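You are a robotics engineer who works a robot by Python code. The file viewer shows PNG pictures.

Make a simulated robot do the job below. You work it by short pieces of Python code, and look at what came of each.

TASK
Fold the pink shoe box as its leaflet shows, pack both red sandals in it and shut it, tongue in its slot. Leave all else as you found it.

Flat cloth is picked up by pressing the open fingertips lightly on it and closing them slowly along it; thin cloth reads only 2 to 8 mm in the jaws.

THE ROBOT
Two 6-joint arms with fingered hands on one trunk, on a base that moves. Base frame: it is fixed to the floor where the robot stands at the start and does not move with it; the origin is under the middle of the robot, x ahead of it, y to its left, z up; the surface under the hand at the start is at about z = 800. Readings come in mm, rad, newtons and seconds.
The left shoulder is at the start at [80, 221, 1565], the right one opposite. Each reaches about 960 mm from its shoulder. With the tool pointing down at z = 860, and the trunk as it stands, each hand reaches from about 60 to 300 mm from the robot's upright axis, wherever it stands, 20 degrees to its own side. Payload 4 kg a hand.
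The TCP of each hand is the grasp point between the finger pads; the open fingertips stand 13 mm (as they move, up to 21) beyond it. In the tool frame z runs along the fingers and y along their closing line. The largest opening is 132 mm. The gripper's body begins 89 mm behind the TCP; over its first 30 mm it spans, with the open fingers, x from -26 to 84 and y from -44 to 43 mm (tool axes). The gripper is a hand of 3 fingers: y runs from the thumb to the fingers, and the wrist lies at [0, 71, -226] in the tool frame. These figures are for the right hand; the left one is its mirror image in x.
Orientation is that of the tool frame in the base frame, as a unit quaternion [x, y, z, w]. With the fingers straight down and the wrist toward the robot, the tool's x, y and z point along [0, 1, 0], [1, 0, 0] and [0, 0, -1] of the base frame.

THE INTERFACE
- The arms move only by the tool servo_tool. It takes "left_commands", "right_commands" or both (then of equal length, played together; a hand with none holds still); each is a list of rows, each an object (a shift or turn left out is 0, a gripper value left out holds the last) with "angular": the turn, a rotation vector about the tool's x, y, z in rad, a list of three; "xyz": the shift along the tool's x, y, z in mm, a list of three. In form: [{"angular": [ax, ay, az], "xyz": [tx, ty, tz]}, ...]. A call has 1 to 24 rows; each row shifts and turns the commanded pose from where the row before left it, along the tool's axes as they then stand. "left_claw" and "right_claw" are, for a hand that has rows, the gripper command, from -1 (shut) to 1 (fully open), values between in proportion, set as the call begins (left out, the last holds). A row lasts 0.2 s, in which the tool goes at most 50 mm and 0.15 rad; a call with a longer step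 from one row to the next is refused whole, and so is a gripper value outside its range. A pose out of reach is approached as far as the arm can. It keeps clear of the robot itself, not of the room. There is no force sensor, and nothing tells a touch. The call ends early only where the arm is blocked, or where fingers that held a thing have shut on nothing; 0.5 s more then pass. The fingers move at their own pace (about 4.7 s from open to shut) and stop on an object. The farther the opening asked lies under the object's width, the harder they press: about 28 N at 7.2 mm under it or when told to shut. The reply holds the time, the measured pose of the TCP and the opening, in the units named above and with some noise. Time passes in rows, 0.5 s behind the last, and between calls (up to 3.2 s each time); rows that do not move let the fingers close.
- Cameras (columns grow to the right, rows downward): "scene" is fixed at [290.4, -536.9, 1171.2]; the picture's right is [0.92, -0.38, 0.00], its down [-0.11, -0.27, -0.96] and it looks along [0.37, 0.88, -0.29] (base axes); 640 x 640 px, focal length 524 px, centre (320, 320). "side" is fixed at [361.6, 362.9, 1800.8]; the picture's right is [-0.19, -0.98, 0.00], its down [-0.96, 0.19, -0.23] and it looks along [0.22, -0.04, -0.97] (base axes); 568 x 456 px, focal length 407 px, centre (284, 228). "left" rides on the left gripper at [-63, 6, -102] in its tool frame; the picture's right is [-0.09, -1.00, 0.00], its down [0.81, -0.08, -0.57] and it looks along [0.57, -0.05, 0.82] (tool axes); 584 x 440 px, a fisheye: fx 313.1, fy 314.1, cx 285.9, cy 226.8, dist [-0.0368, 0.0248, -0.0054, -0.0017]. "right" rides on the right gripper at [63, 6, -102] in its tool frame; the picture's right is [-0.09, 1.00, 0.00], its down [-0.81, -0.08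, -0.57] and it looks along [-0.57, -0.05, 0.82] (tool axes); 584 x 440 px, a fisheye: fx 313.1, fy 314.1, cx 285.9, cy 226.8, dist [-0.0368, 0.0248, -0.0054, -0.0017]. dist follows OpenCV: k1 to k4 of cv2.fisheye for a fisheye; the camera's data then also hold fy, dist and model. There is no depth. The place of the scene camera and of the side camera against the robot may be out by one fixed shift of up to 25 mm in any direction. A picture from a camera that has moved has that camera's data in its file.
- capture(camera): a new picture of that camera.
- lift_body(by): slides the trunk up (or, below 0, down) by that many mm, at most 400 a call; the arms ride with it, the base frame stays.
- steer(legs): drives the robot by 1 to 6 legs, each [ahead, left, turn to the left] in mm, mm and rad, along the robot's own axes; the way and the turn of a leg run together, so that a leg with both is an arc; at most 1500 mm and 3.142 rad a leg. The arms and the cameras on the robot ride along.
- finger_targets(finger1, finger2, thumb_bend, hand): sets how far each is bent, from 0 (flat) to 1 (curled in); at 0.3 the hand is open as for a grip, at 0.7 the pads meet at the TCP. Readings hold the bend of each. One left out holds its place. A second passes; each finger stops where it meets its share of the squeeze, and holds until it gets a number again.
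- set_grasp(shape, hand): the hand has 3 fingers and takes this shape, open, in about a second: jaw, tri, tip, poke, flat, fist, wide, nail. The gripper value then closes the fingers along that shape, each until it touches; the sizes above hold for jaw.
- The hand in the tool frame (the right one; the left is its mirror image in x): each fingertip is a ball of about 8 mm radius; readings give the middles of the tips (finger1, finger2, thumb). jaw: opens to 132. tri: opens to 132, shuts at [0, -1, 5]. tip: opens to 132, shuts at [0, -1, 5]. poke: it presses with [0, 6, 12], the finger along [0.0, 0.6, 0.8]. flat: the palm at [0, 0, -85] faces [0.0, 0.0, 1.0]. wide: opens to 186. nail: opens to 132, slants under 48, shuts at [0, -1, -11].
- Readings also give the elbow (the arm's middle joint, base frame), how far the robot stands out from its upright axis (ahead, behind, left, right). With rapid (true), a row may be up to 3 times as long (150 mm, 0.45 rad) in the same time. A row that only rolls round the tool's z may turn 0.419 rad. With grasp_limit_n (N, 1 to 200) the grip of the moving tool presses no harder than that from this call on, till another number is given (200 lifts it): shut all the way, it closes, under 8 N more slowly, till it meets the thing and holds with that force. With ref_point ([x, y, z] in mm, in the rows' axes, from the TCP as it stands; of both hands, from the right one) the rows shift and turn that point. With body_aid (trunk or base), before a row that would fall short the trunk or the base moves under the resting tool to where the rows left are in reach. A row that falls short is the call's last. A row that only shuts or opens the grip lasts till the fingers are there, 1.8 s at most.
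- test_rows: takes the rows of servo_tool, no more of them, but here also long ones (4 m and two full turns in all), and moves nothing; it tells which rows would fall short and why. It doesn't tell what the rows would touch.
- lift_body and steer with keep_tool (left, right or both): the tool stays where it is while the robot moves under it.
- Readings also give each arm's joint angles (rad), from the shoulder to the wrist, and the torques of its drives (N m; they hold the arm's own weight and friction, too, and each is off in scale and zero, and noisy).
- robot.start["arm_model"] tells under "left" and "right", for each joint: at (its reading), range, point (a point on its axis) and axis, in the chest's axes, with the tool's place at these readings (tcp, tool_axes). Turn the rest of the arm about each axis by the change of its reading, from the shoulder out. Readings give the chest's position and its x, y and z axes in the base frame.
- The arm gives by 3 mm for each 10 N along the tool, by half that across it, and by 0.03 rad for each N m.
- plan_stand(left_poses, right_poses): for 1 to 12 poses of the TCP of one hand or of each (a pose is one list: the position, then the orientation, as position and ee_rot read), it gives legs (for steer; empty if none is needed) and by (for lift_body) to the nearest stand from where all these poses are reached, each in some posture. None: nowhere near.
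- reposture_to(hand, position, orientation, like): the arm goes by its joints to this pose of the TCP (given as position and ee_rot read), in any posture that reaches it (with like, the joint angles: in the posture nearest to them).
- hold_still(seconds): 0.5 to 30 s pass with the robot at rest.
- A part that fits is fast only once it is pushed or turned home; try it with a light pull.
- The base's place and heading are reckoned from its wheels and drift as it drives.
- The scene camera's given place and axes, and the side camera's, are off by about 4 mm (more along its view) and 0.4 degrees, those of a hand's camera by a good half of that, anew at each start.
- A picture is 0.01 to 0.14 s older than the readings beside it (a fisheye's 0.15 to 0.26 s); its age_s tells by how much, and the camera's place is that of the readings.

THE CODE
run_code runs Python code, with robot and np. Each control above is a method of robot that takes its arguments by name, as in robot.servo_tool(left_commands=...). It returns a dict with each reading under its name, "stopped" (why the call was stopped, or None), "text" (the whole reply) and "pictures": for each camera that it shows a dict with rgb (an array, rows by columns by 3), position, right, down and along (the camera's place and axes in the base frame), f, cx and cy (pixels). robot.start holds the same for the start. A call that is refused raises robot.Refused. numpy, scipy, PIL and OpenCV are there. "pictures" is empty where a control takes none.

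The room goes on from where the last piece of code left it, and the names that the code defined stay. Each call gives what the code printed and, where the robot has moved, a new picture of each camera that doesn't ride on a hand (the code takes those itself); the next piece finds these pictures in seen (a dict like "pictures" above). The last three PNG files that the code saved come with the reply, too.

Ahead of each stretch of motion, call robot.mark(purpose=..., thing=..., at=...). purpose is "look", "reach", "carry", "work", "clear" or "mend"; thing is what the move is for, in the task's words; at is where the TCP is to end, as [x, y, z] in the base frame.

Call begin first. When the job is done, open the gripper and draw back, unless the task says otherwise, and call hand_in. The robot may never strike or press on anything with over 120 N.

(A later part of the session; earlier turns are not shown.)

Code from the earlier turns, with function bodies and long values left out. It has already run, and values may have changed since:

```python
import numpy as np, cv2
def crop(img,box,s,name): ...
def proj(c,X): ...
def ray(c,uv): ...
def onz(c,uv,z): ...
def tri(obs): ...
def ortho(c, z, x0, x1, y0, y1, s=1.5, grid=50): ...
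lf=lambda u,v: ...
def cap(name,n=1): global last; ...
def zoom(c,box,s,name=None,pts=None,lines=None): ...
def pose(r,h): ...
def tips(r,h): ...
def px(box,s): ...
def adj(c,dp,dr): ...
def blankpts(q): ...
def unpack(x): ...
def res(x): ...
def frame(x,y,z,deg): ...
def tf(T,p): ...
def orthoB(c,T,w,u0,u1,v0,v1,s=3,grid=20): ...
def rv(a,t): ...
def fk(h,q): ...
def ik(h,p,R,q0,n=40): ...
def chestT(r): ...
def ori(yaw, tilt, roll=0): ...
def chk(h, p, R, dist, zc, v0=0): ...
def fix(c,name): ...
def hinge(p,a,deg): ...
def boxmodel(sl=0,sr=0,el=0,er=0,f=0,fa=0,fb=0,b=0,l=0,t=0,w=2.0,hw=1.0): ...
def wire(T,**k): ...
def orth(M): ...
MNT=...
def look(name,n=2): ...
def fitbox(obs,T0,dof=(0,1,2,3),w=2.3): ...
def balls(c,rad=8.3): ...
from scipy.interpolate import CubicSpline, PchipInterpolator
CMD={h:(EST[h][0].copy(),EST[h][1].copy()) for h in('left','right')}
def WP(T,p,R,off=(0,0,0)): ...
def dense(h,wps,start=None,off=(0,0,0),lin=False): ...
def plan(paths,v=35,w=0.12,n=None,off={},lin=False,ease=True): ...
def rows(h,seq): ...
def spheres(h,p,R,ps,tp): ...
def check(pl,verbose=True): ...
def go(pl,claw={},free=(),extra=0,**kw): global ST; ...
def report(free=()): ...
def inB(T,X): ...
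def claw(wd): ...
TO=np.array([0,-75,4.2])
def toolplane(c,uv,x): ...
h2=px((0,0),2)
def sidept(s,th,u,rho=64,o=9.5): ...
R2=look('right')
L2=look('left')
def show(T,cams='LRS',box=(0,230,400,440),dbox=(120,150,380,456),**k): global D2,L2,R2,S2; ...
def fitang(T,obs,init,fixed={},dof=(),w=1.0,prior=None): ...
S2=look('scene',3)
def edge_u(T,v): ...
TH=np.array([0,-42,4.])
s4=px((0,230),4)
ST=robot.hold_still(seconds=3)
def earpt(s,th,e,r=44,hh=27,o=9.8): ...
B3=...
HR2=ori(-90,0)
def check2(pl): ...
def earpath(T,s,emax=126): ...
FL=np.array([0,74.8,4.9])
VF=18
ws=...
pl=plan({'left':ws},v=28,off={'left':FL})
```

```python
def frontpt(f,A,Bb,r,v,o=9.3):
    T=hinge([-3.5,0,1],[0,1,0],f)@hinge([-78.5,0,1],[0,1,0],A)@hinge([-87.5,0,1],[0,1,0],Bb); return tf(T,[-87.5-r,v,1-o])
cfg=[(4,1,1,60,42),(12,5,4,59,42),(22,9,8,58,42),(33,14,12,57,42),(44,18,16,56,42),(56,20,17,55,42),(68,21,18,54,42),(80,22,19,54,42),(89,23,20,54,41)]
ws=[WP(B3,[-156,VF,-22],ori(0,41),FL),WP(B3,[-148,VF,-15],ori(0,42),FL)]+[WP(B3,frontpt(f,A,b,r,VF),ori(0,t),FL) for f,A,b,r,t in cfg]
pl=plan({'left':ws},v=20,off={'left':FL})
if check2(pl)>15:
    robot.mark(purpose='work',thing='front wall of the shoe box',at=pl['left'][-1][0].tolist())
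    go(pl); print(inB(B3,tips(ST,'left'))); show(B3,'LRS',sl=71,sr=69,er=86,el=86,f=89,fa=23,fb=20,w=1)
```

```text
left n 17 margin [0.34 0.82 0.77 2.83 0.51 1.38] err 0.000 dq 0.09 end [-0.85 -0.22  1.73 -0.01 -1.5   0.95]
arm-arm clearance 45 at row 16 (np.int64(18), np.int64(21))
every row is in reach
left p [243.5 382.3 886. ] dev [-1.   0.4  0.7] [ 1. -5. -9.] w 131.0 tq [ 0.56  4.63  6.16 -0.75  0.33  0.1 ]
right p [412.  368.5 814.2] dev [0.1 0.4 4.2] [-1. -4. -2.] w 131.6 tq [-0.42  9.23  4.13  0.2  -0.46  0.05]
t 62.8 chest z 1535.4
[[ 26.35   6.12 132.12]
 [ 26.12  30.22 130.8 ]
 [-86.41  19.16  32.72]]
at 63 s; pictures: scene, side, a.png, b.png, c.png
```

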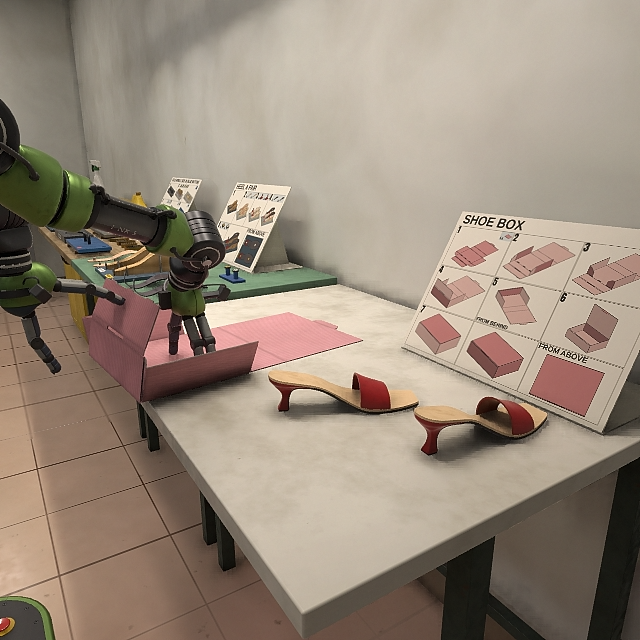

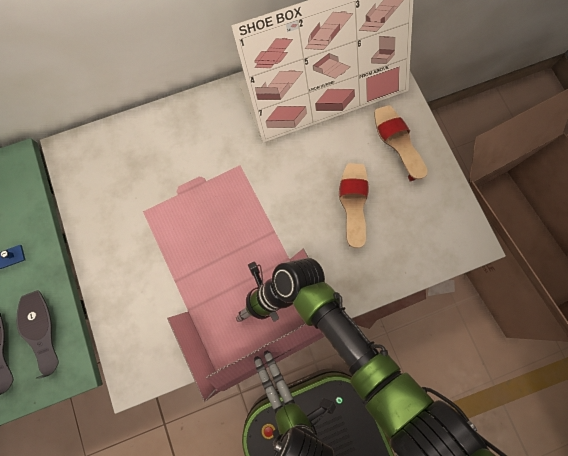

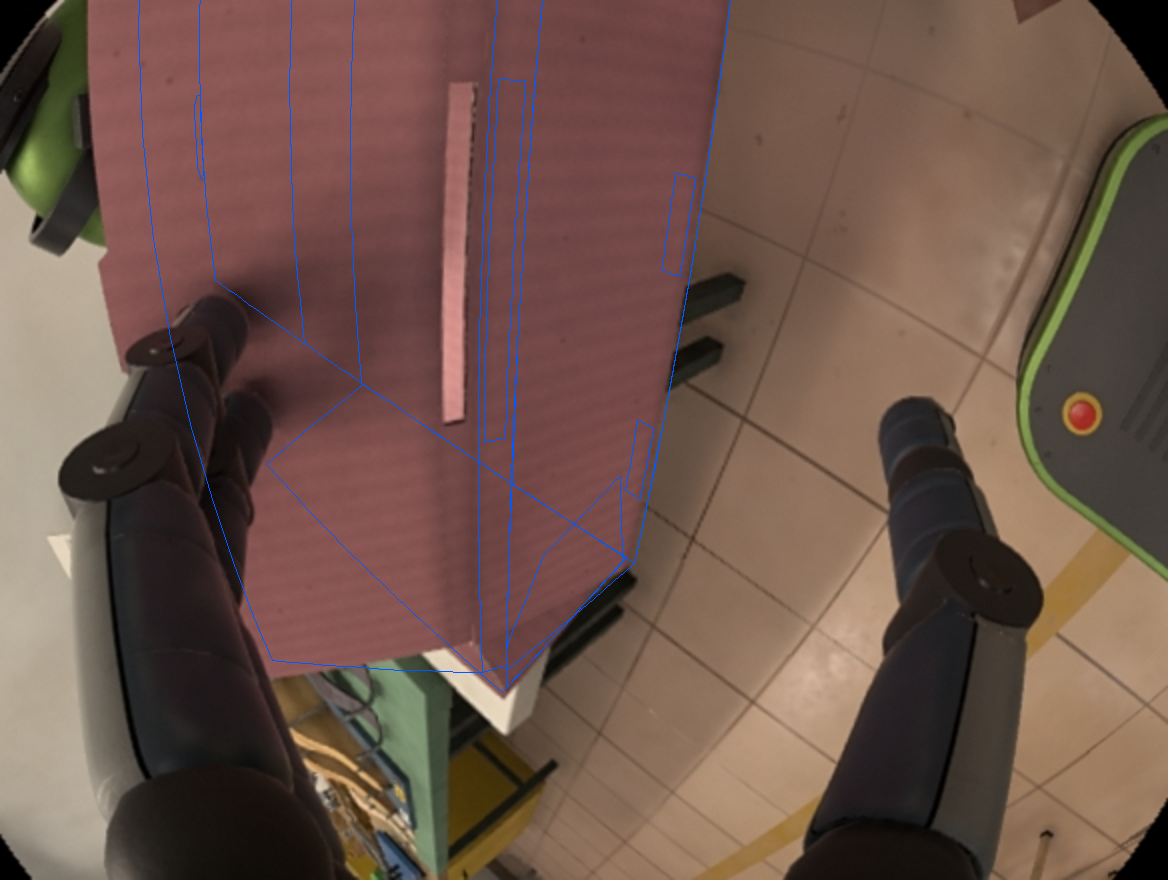

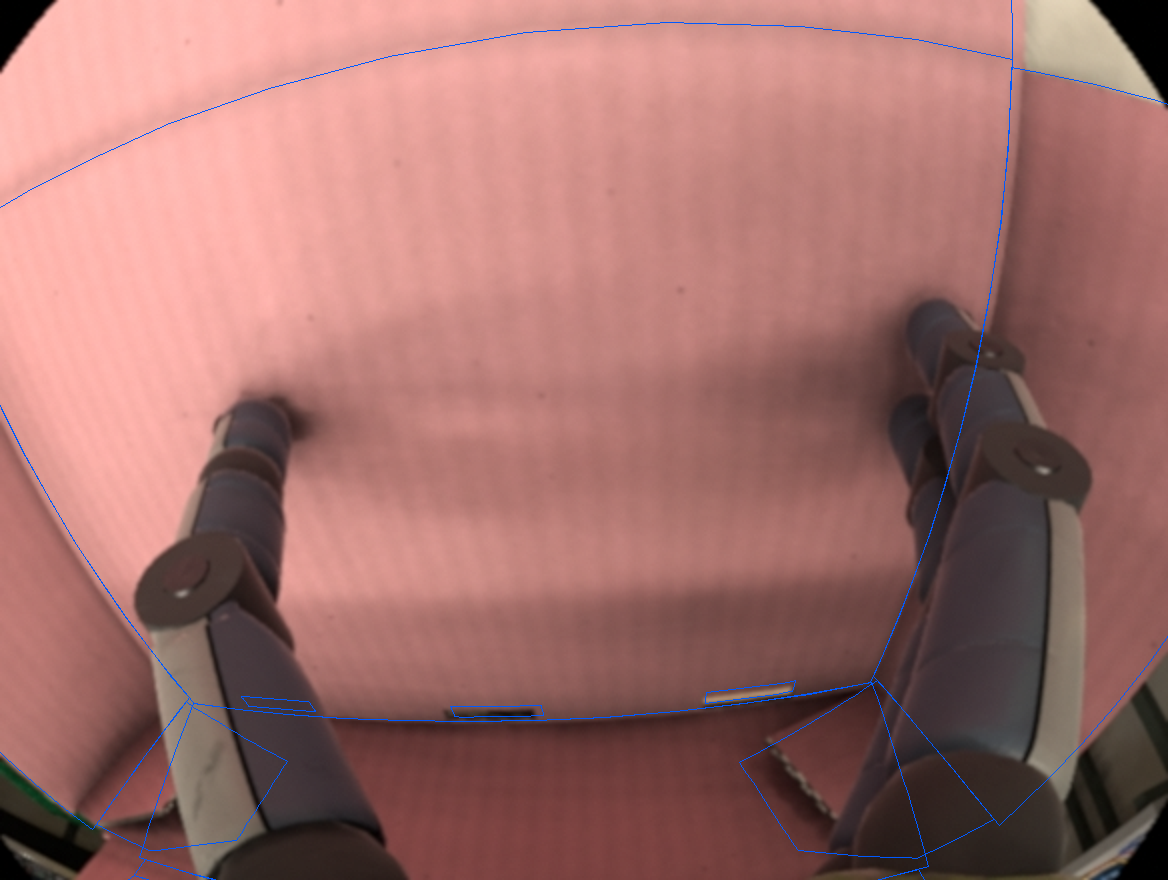

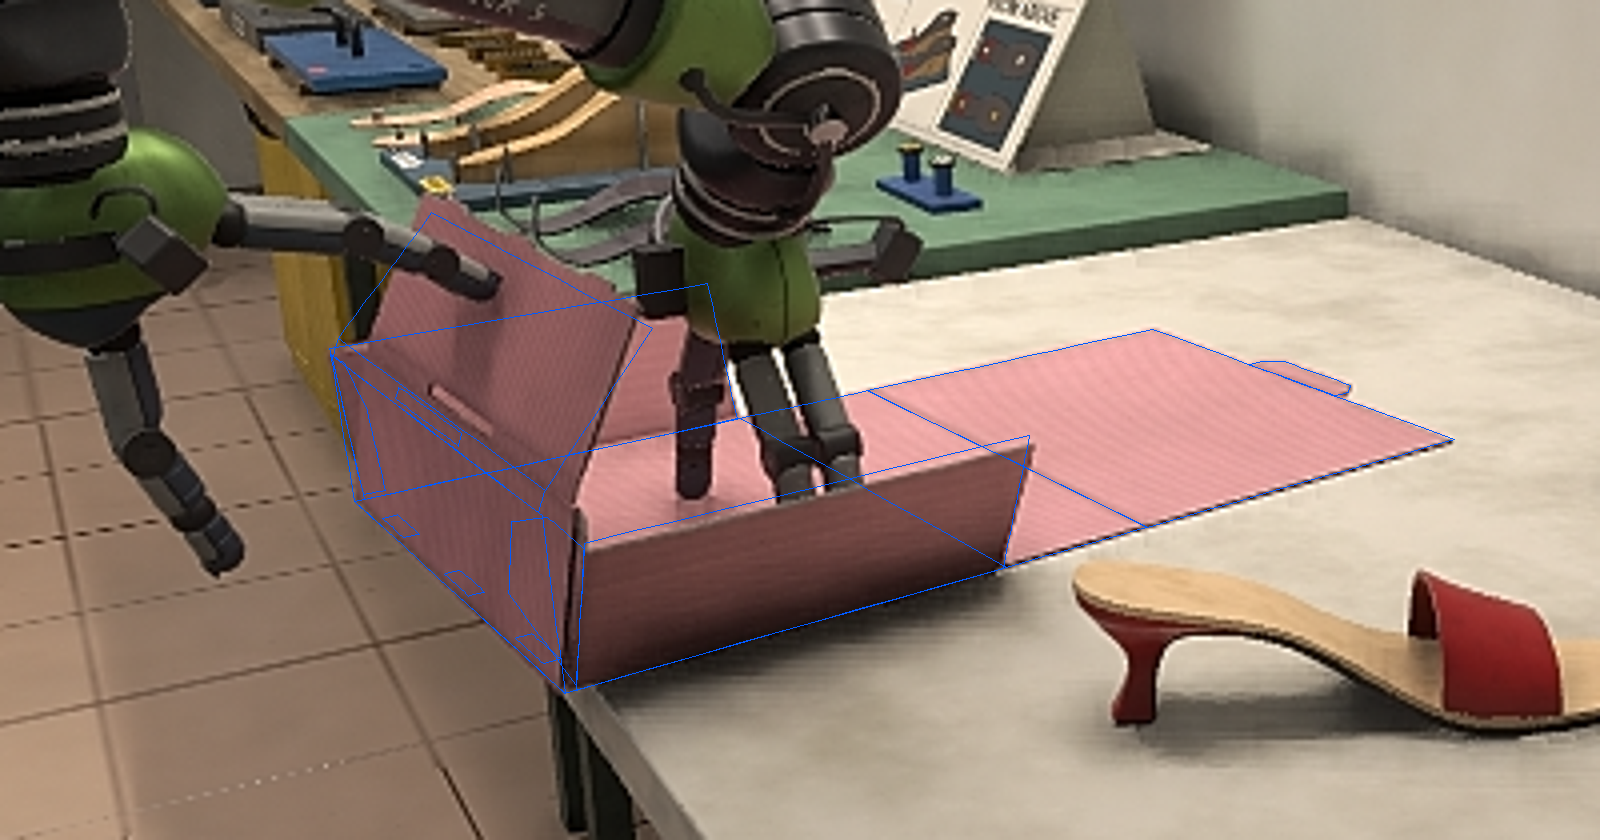

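```python
k,_=fitang(B3,[(S2,'inner',3,s4(634,307)),(S2,'inner',2,s4(421,197)),(S2,'front',3,s4(577,509)),(L2,'slotT','c',h2(455,262)),(L2,'inner',2,h2(273,678)),(S2,'sideR',2,s4(1033,445)),(S2,'sideR',3,s4(586,549)),(R2,'sideL',3,h2(80,815))],dict(f=99,fa=12,fb=12,sr=66,sl=66))
def fy(wd): return np.array([0,np.interp(wd,[0,66,132],[8,41.2,74.8]),5.5])
def ty(wd): return np.array([0,-np.interp(wd,[0,66,132],[9,42,75]),4.])
cur=inB(B3,CMD['left'][0]+CMD['left'][1]@FL)
pts=np.array([cur]+[frontpt(f,A,b,r,VF,o=9) for f,A,b,r in((96,26,22,51),(93,39,35,53),(91,50,46,55),(90,60,55,56))])
s=np.r_[0,np.cumsum(np.linalg.norm(np.diff(pts,axis=0),axis=1))]; sp=CubicSpline(s/s[-1],pts)
seq=[]
for i in range(1,13):
    x=i/12; wd=max(66,132-5.6*i); seq.append(WP(B3,sp(x),ori(0,41-x*13),fy(wd)))
    print(i,wd,sp(x).round(),inB(B3,seq[-1][0]+seq[-1][1]@ty(wd)).round())
plB={'left':seq}; print(check2(plB))
sv=dict(CMD); CMD['left']=seq[-1]
check({'left':seq+[WP(B3,[0,VF,25],ori(0,t)) for t in(20,14,8)]}); CMD.update(sv)
```

```text
{'f': 100.8, 'fa': -30.0, 'fb': 48.7, 'sr': 66.2, 'sl': 62.4} [280.12 373.56 800.    16.21] res [ 1.7  0.8  0.1  0.1  1.2  0.1  6.5 -0.3 -7.3  0.7  0.3 -1.2  0.7  0.1  0.3 -0.2]
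1 126.4 [ 34.  18. 128.] [-77.  18.  37.]
2 120.8 [ 40.  18. 125.] [-69.  18.  39.]
3 115.2 [ 45.  18. 121.] [-61.  18.  41.]
4 109.6 [ 49.  18. 116.] [-54.  18.  41.]
5 104.0 [ 53.  18. 110.] [-47.  18.  41.]
6 98.4 [ 56.  18. 104.] [-41.  18.  40.]
7 92.80000000000001 [58. 18. 98.] [-35.  18.  38.]
8 87.2 [60. 18. 91.] [-30.  18.  37.]
9 81.6 [60. 18. 85.] [-25.  18.  35.]
10 76.0 [61. 18. 78.] [-21.  18.  33.]
11 70.4 [60. 18. 72.] [-17.  18.  30.]
12 66 [59. 18. 65.] [-15.  18.  27.]
left n 12 margin [1.05 0.95 0.84 2.72 0.39 2.08] err 0.000 dq 0.05 end [-0.62 -0.03  1.48  0.14 -1.61  0.71]
arm-arm clearance 14 at row 8 (np.int64(6), np.int64(0))
every row is in reach
14.0
left n 15 margin [1.05 0.95 0.84 2.54 0.2  2.08] err 0.000 dq 0.11 end [-0.52  0.13  1.22  0.32 -1.81  0.62]
arm-arm clearance 14 at row 8 (np.int64(6), np.int64(0))
at 63 s; pictures: scene, side
```

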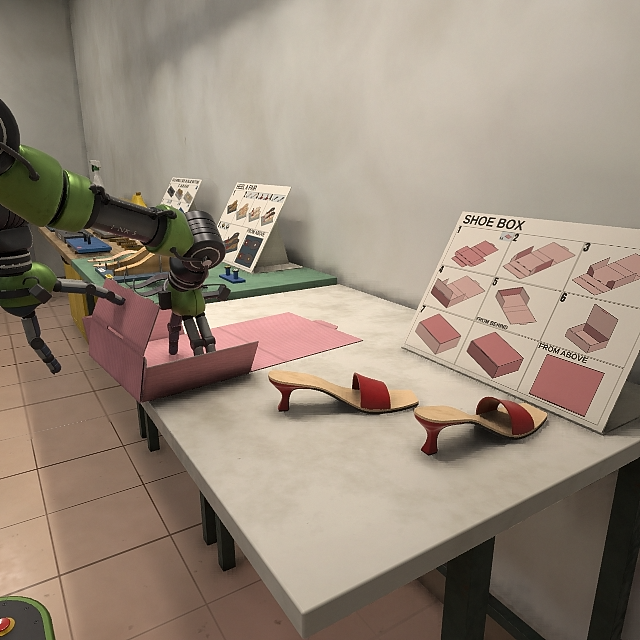

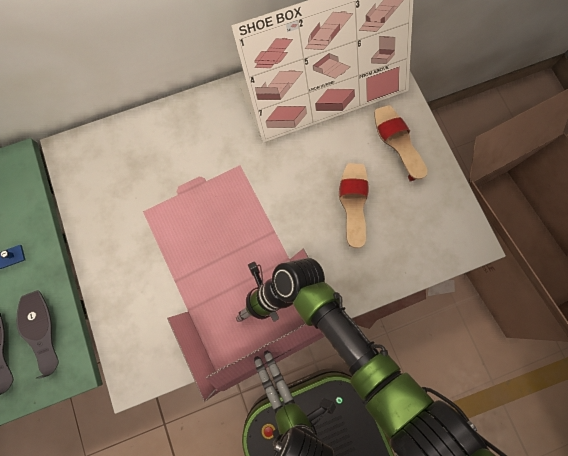

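```python
pts=np.array([cur]+[frontpt(f,A,b,r,VF,o=8.5) for f,A,b,r in((98,23,19,48),(94,38,33,47),(91,52,47,47),(90,63,57,47))])
s=np.r_[0,np.cumsum(np.linalg.norm(np.diff(pts,axis=0),axis=1))]; sp=CubicSpline(s/s[-1],pts)
seq=[]; N=14
for i in range(1,N+1):
    x=i/N; wd=max(54,132-5.6*i); seq.append(WP(B3,sp(x),ori(0,np.interp(x,[0,.3,1],[41,42,26])),fy(wd)))
    print(i,wd,sp(x).round(),inB(B3,seq[-1][0]+seq[-1][1]@ty(wd)).round())
pR,RR=CMD['right']; piv=pR+RR@np.array([6,0,5.]); rs=[]
for i in range(1,N+1):
    Q=rv(B3[:3,1],np.radians(5*min(1,i/3))); rs.append((piv+Q@(pR-piv),Q@RR))
plB={'left':seq,'right':rs}
if check2(plB)>5:
    robot.mark(purpose='work',thing='inner front flap of the shoe box',at=seq[-1][0].tolist())
    go(plB,claw={'left':claw(54)}); print(inB(B3,tips(ST,'left'))); show(B3,'LRS',sl=63,sr=66,er=88,el=88,f=90,fa=63,fb=57,w=1)
```

```text
1 126.4 [ 33.  18. 129.] [-76.  18.  35.]
2 120.8 [ 38.  18. 126.] [-67.  18.  35.]
3 115.2 [ 42.  18. 122.] [-58.  18.  34.]
4 109.6 [ 45.  18. 117.] [-51.  18.  33.]
5 104.0 [ 48.  18. 113.] [-46.  18.  34.]
6 98.4 [ 50.  18. 107.] [-41.  18.  35.]
7 92.80000000000001 [ 51.  18. 102.] [-37.  18.  36.]
8 87.2 [52. 18. 97.] [-34.  18.  37.]
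9 81.6 [53. 18. 91.] [-30.  18.  37.]
10 76.0 [53. 18. 86.] [-27.  18.  37.]
11 70.4 [53. 18. 80.] [-23.  18.  36.]
12 64.80000000000001 [52. 18. 75.] [-20.  18.  36.]
13 59.2 [51. 18. 69.] [-17.  18.  35.]
14 54 [49. 18. 64.] [-15.  18.  34.]
left n 14 margin [1.04 0.94 0.85 2.7  0.35 2.07] err 0.000 dq 0.03 end [-0.61 -0.02  1.49  0.16 -1.65  0.71]
right n 14 margin [1.62 1.55 0.63 2.1  0.79 1.57] err 0.000 dq 0.10 end [-0.24  0.46  0.67  0.76 -1.21  1.43]
arm-arm clearance 24 at row 10 (np.int64(6), np.int64(0))
every row is in reach
left p [290.2 394.  855.3] dev [ 0.3 -1.2  1.8] [ 2. -8. -4.] w 55.0 tq [-0.4   6.04  4.14  0.11 -0.15  0.15]
right p [412.2 369.3 814.9] dev [-0.1  1.1  4.4] [-1. -5. -4.] w 131.7 tq [-0.32  9.67  2.9  -0.06 -0.66  0.13]
t 66.2 chest z 1535.5
[[ 51.62   4.75  67.69]
 [ 49.13  28.56  67.07]
 [-14.33  16.54  35.56]]
at 66 s; pictures: scene, side, a.png, b.png, c.png
```

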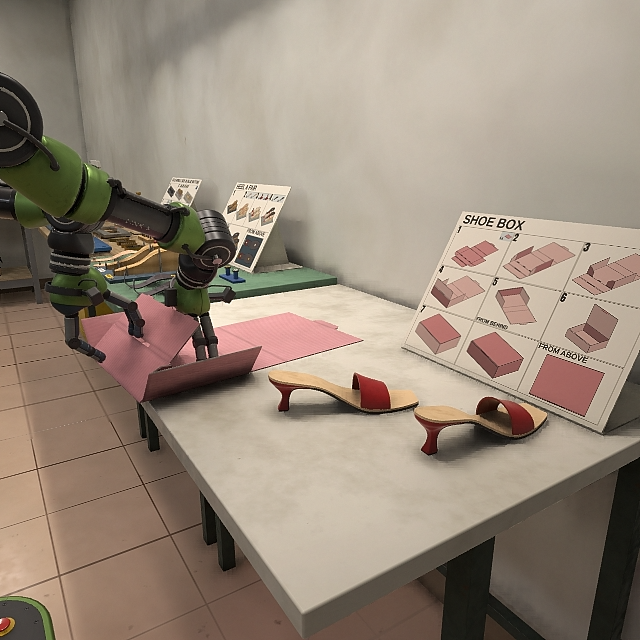

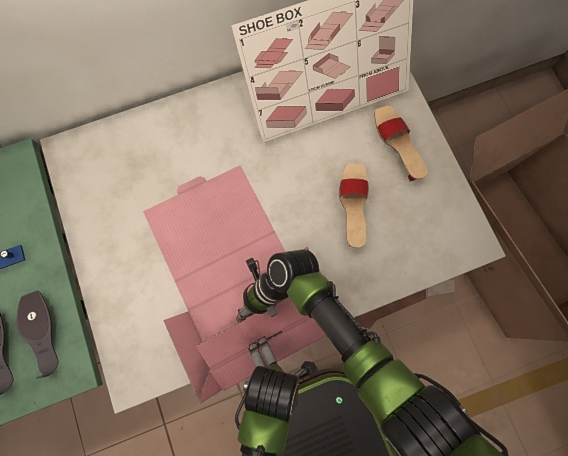

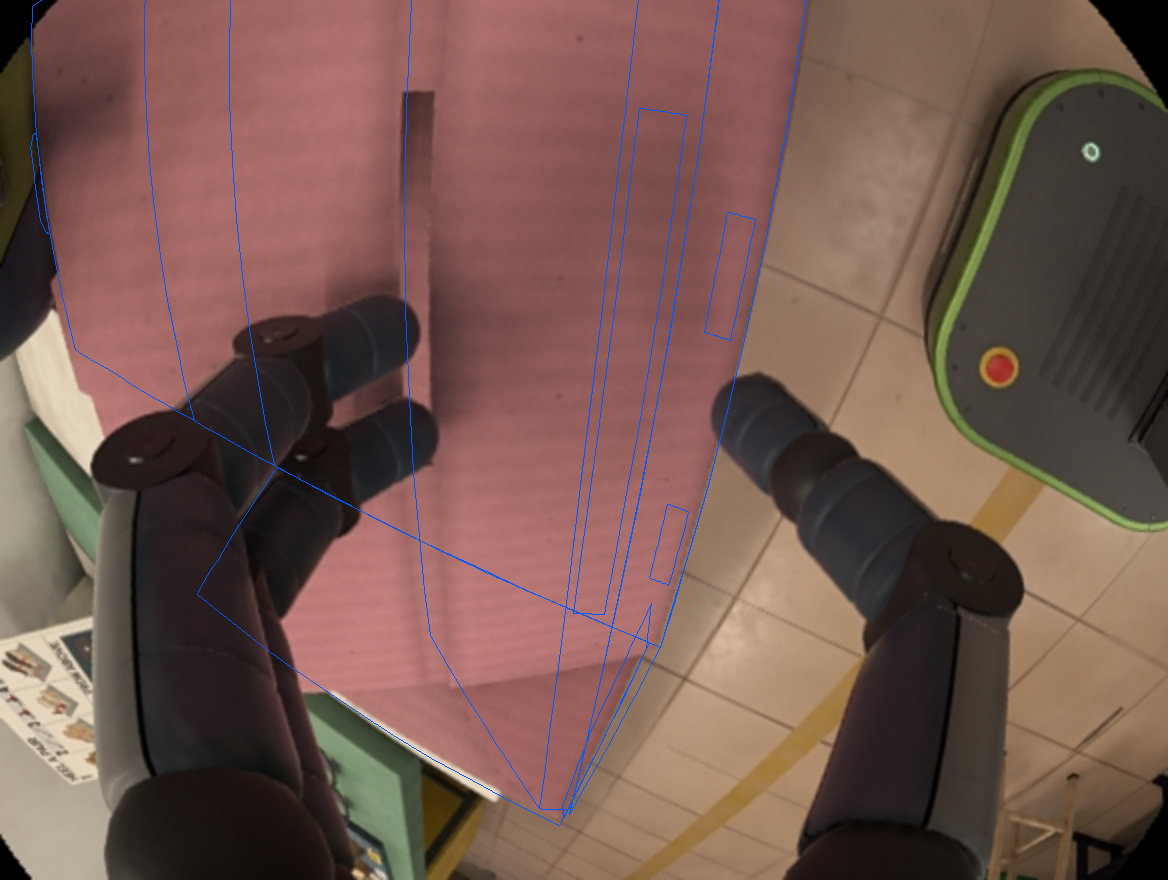

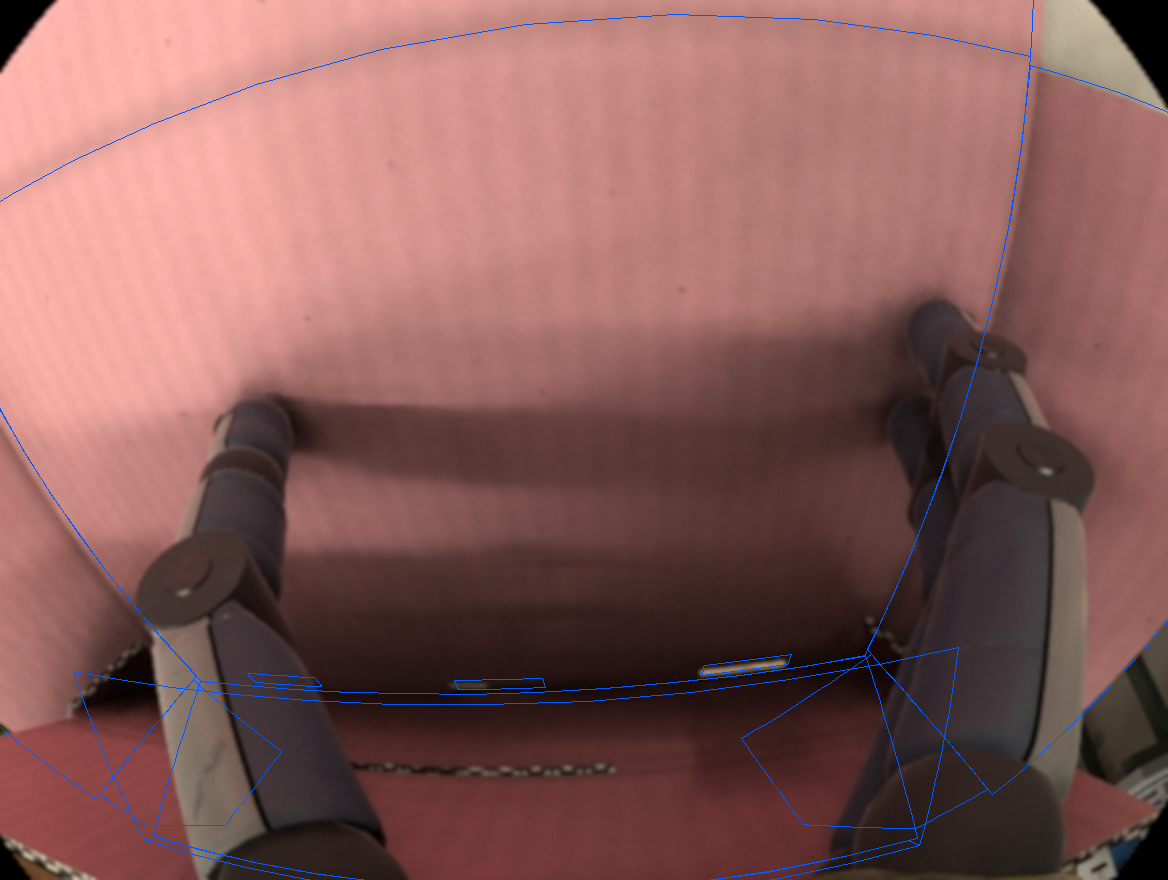

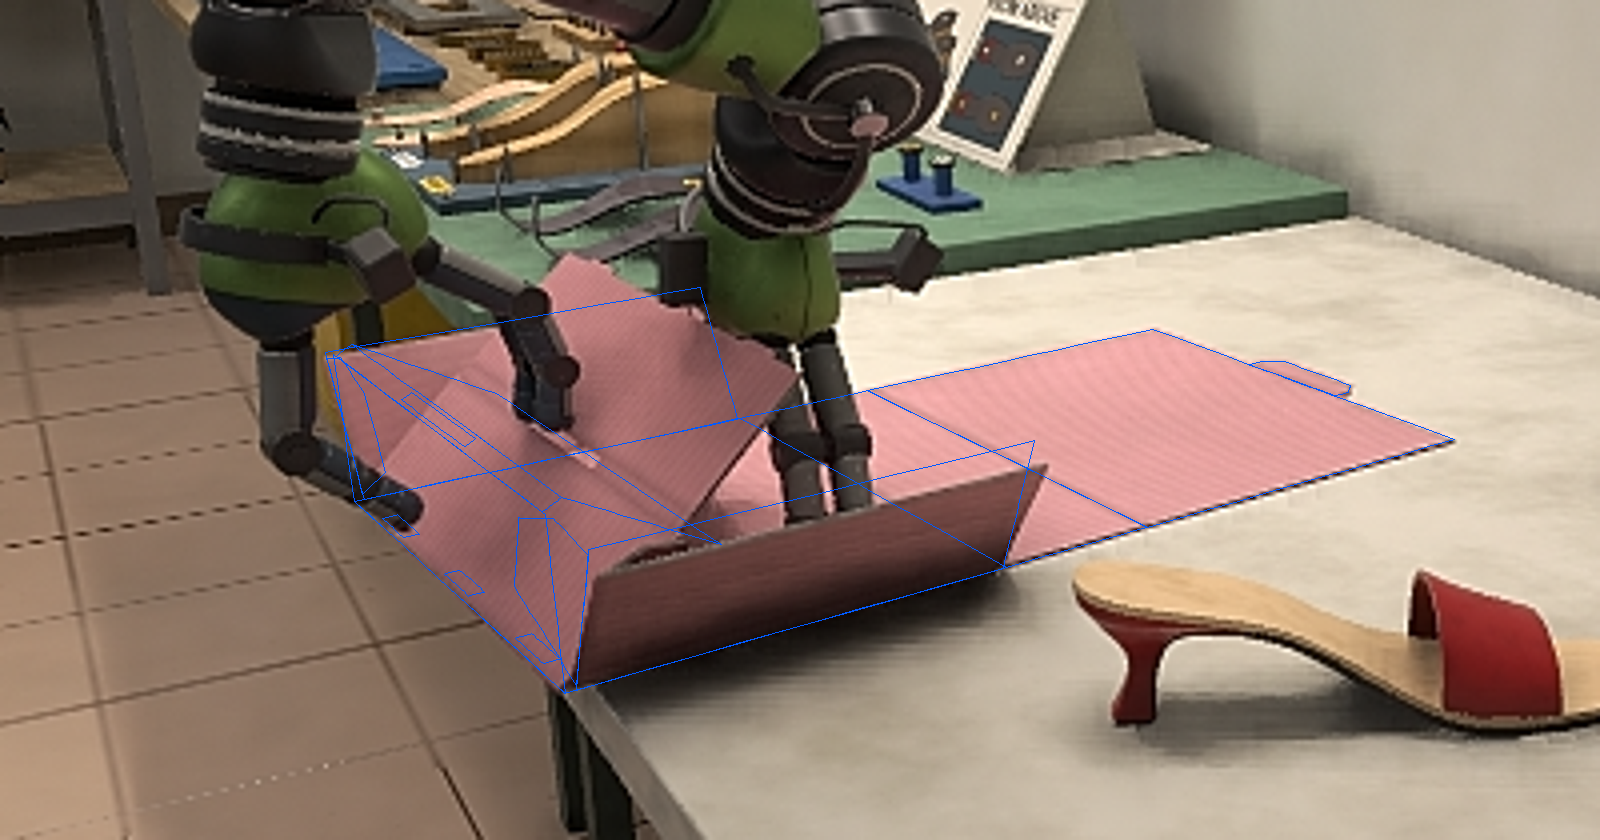

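```python
k,_=fitang(B3,[(S2,'inner',3,s4(798,376)),(S2,'inner',2,s4(568,254)),(S2,'front',2,s4(465,371)),(L2,'slotT',0,h2(433,92)),(L2,'slotT',3,h2(403,93)),(L2,'front',2,h2(452,688)),(S2,'sideR',2,s4(1047,465)),(S2,'sideR',3,s4(597,578))],dict(f=128,fa=5,sr=52),dict(fb=0))
HR3=rv([0,1,0],np.radians(-1))@HR2
pl=plan({'right':[WP(B3,[132,-42,23],rv([0,1,0],np.radians(4))@HR2),WP(B3,[170,-42,23],HR2),WP(B3,[175,-42,10],HR3)]},v=16)
if check2(pl)>5:
    robot.mark(purpose='mend',thing='floor of the shoe box',at=pl['right'][-1][0].tolist())
    go(pl); print(inB(B3,tips(ST,'right'))); show(B3,'RS',sl=50,el=130,er=130,w=1,**k)
```

```text
{'f': 136.2, 'fa': 1.1, 'sr': 55.4, 'fb': 0.0} [280.12 373.56 800.    16.21] res [ 2.1 -1.1 -0.1 -0.2 -2.7  2.   0.9 -3.   0.9 -3.3  2.8 -0.5  0.9 -0.5  1.6 -0.4]
right n 6 margin [1.62 1.51 0.28 2.03 0.77 1.54] err 0.000 dq 0.13 end [-0.24  0.65  0.32  0.83 -1.03  1.23]
arm-arm clearance 31 at row 0 (np.int64(18), np.int64(20))
every row is in reach
left p [291.3 393.  856.1] dev [ 1.4 -2.2  2.6] [ 1. -9.  1.] w 54.2 tq [-0.56  4.5   3.52  0.98 -0.59 -0.13]
right p [459.5 381.8 813.1] dev [-0.4 -0.3  3.1] [-1.  3. -4.] w 130.4 tq [ 0.17 15.18  3.74  0.    0.27 -0.14]
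t 68.0 chest z 1534.5
[[ 187.24 -117.31    7.48]
 [ 162.44 -116.51    8.03]
 [ 175.1    32.84    9.11]]
at 68 s; pictures: scene, side, a.png, b.png
```

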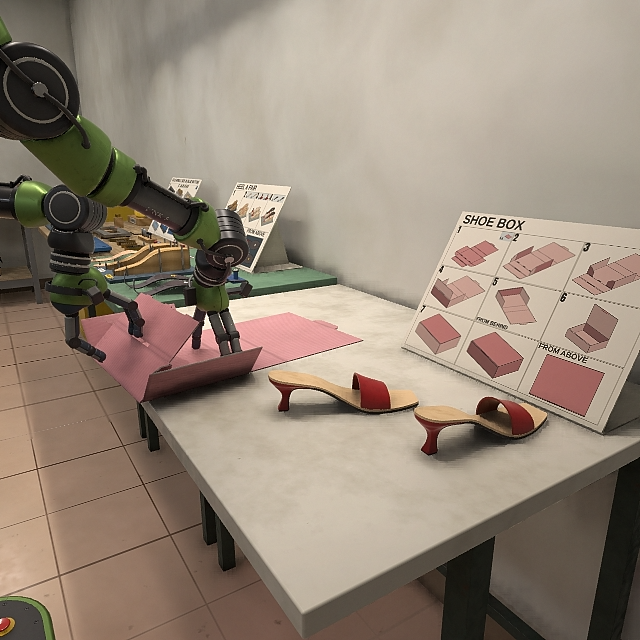

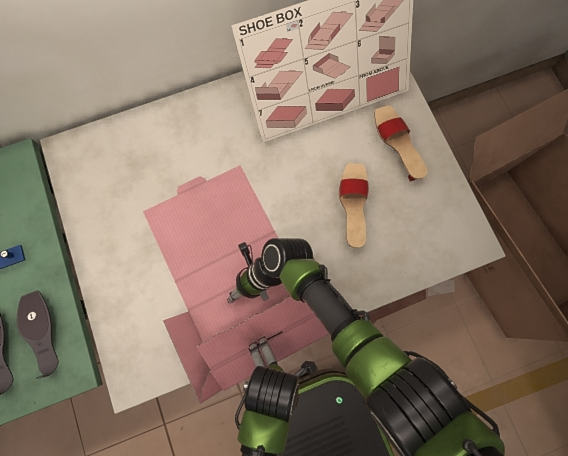

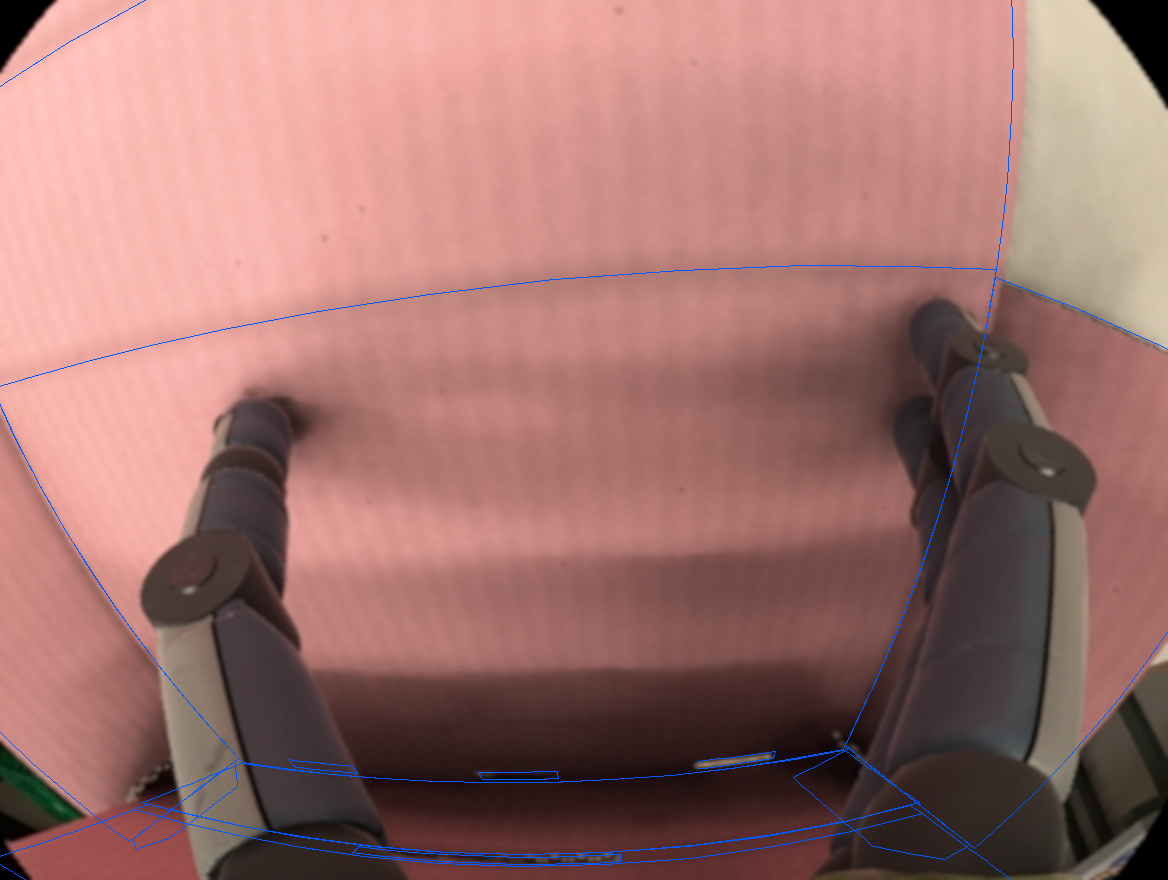

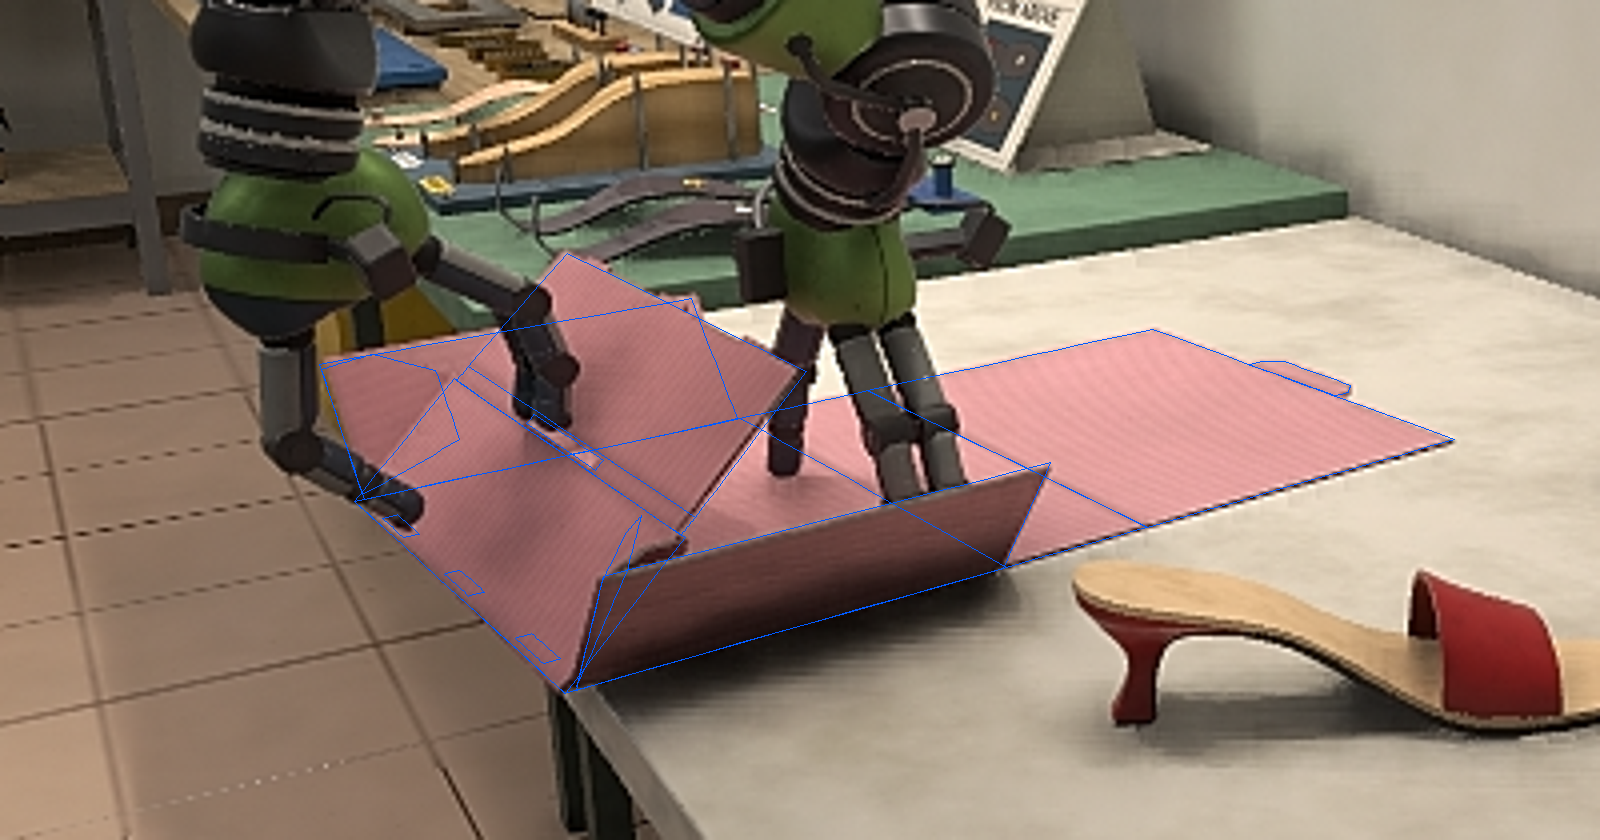

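```python
VF=22
cur=inB(B3,CMD['left'][0]+CMD['left'][1]@fy(54))
pts=np.array([cur]+[frontpt(f,A,b,r,VF,o=9.5) for f,A,b,r in((130,0,0,8),(128,2,1,30),(128,4,3,52),(131,7,6,60),(135,16,14,60),(135,27,23,60),(135,39,33,60))])
s=np.r_[0,np.cumsum(np.linalg.norm(np.diff(pts,axis=0),axis=1))]; sp=PchipInterpolator(s/s[-1],pts)
seq=[]; N=16
for i in range(1,N+1):
    x=i/N; wd=min(132,54+5.6*i); seq.append(WP(B3,sp(x),ori(0,np.interp(x,[0,.45,1],[26,28,13])),fy(wd)))
    print(i,wd,sp(x).round(),inB(B3,seq[-1][0]+seq[-1][1]@ty(wd)).round())
plB={'left':seq}
if check2(plB)>5:
    robot.mark(purpose='work',thing='inner front flap of the shoe box',at=seq[-1][0].tolist())
    go(plB,claw={'left':1}); print(inB(B3,tips(ST,'left'))); show(B3,'LRS',sl=52,sr=55,er=160,el=160,f=135,fa=39,fb=33,w=1)
```

```text
1 59.6 [48. 21. 73.] [-21.  21.  41.]
2 65.2 [49. 22. 82.] [-25.  22.  46.]
3 70.8 [55. 22. 90.] [-24.  22.  52.]
4 76.4 [62. 22. 97.] [-22.  22.  56.]
5 82.0 [ 69.  22. 105.] [-20.  22.  61.]
6 87.6 [ 77.  22. 110.] [-17.  22.  63.]
7 93.19999999999999 [ 87.  22. 109.] [-12.  22.  59.]
8 98.8 [ 96.  22. 106.] [-9. 22. 56.]
9 104.4 [103.  22. 101.] [-9. 22. 51.]
10 110.0 [108.  22.  92.] [-9. 22. 43.]
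11 115.6 [113.  22.  83.] [-12.  22.  36.]
12 121.19999999999999 [116.  22.  74.] [-15.  22.  29.]
13 126.8 [118.  22.  65.] [-19.  22.  21.]
14 132 [119.  22.  55.] [-25.  22.  14.]
15 132 [118.  22.  46.] [-27.  22.   9.]
16 132 [116.  22.  36.] [-30.  22.   4.]
left n 16 margin [1.25 1.1  0.96 2.6  0.25 2.28] err 0.000 dq 0.05 end [-0.48  0.17  1.18  0.26 -1.75  0.58]
arm-arm clearance 30 at row 11 (np.int64(18), np.int64(20))
every row is in reach
left p [318.4 405.5 828.1] dev [ 4.  -0.9  3.4] [  6. -17.   0.] w 131.4 tq [-1.72  6.15  2.78  1.37 -1.07  0.01]
right p [460.3 382.8 814.3] dev [0.4 0.7 4.3] [-1.  3. -6.] w 132.0 tq [ 0.12 13.84  3.05 -0.07  0.3  -0.29]
t 71.8 chest z 1535.1
[[119.75   8.39  41.04]
 [120.04  31.69  41.54]
 [-26.55  20.09   5.72]]
at 72 s; pictures: scene, side, a.png, b.png, c.png
```

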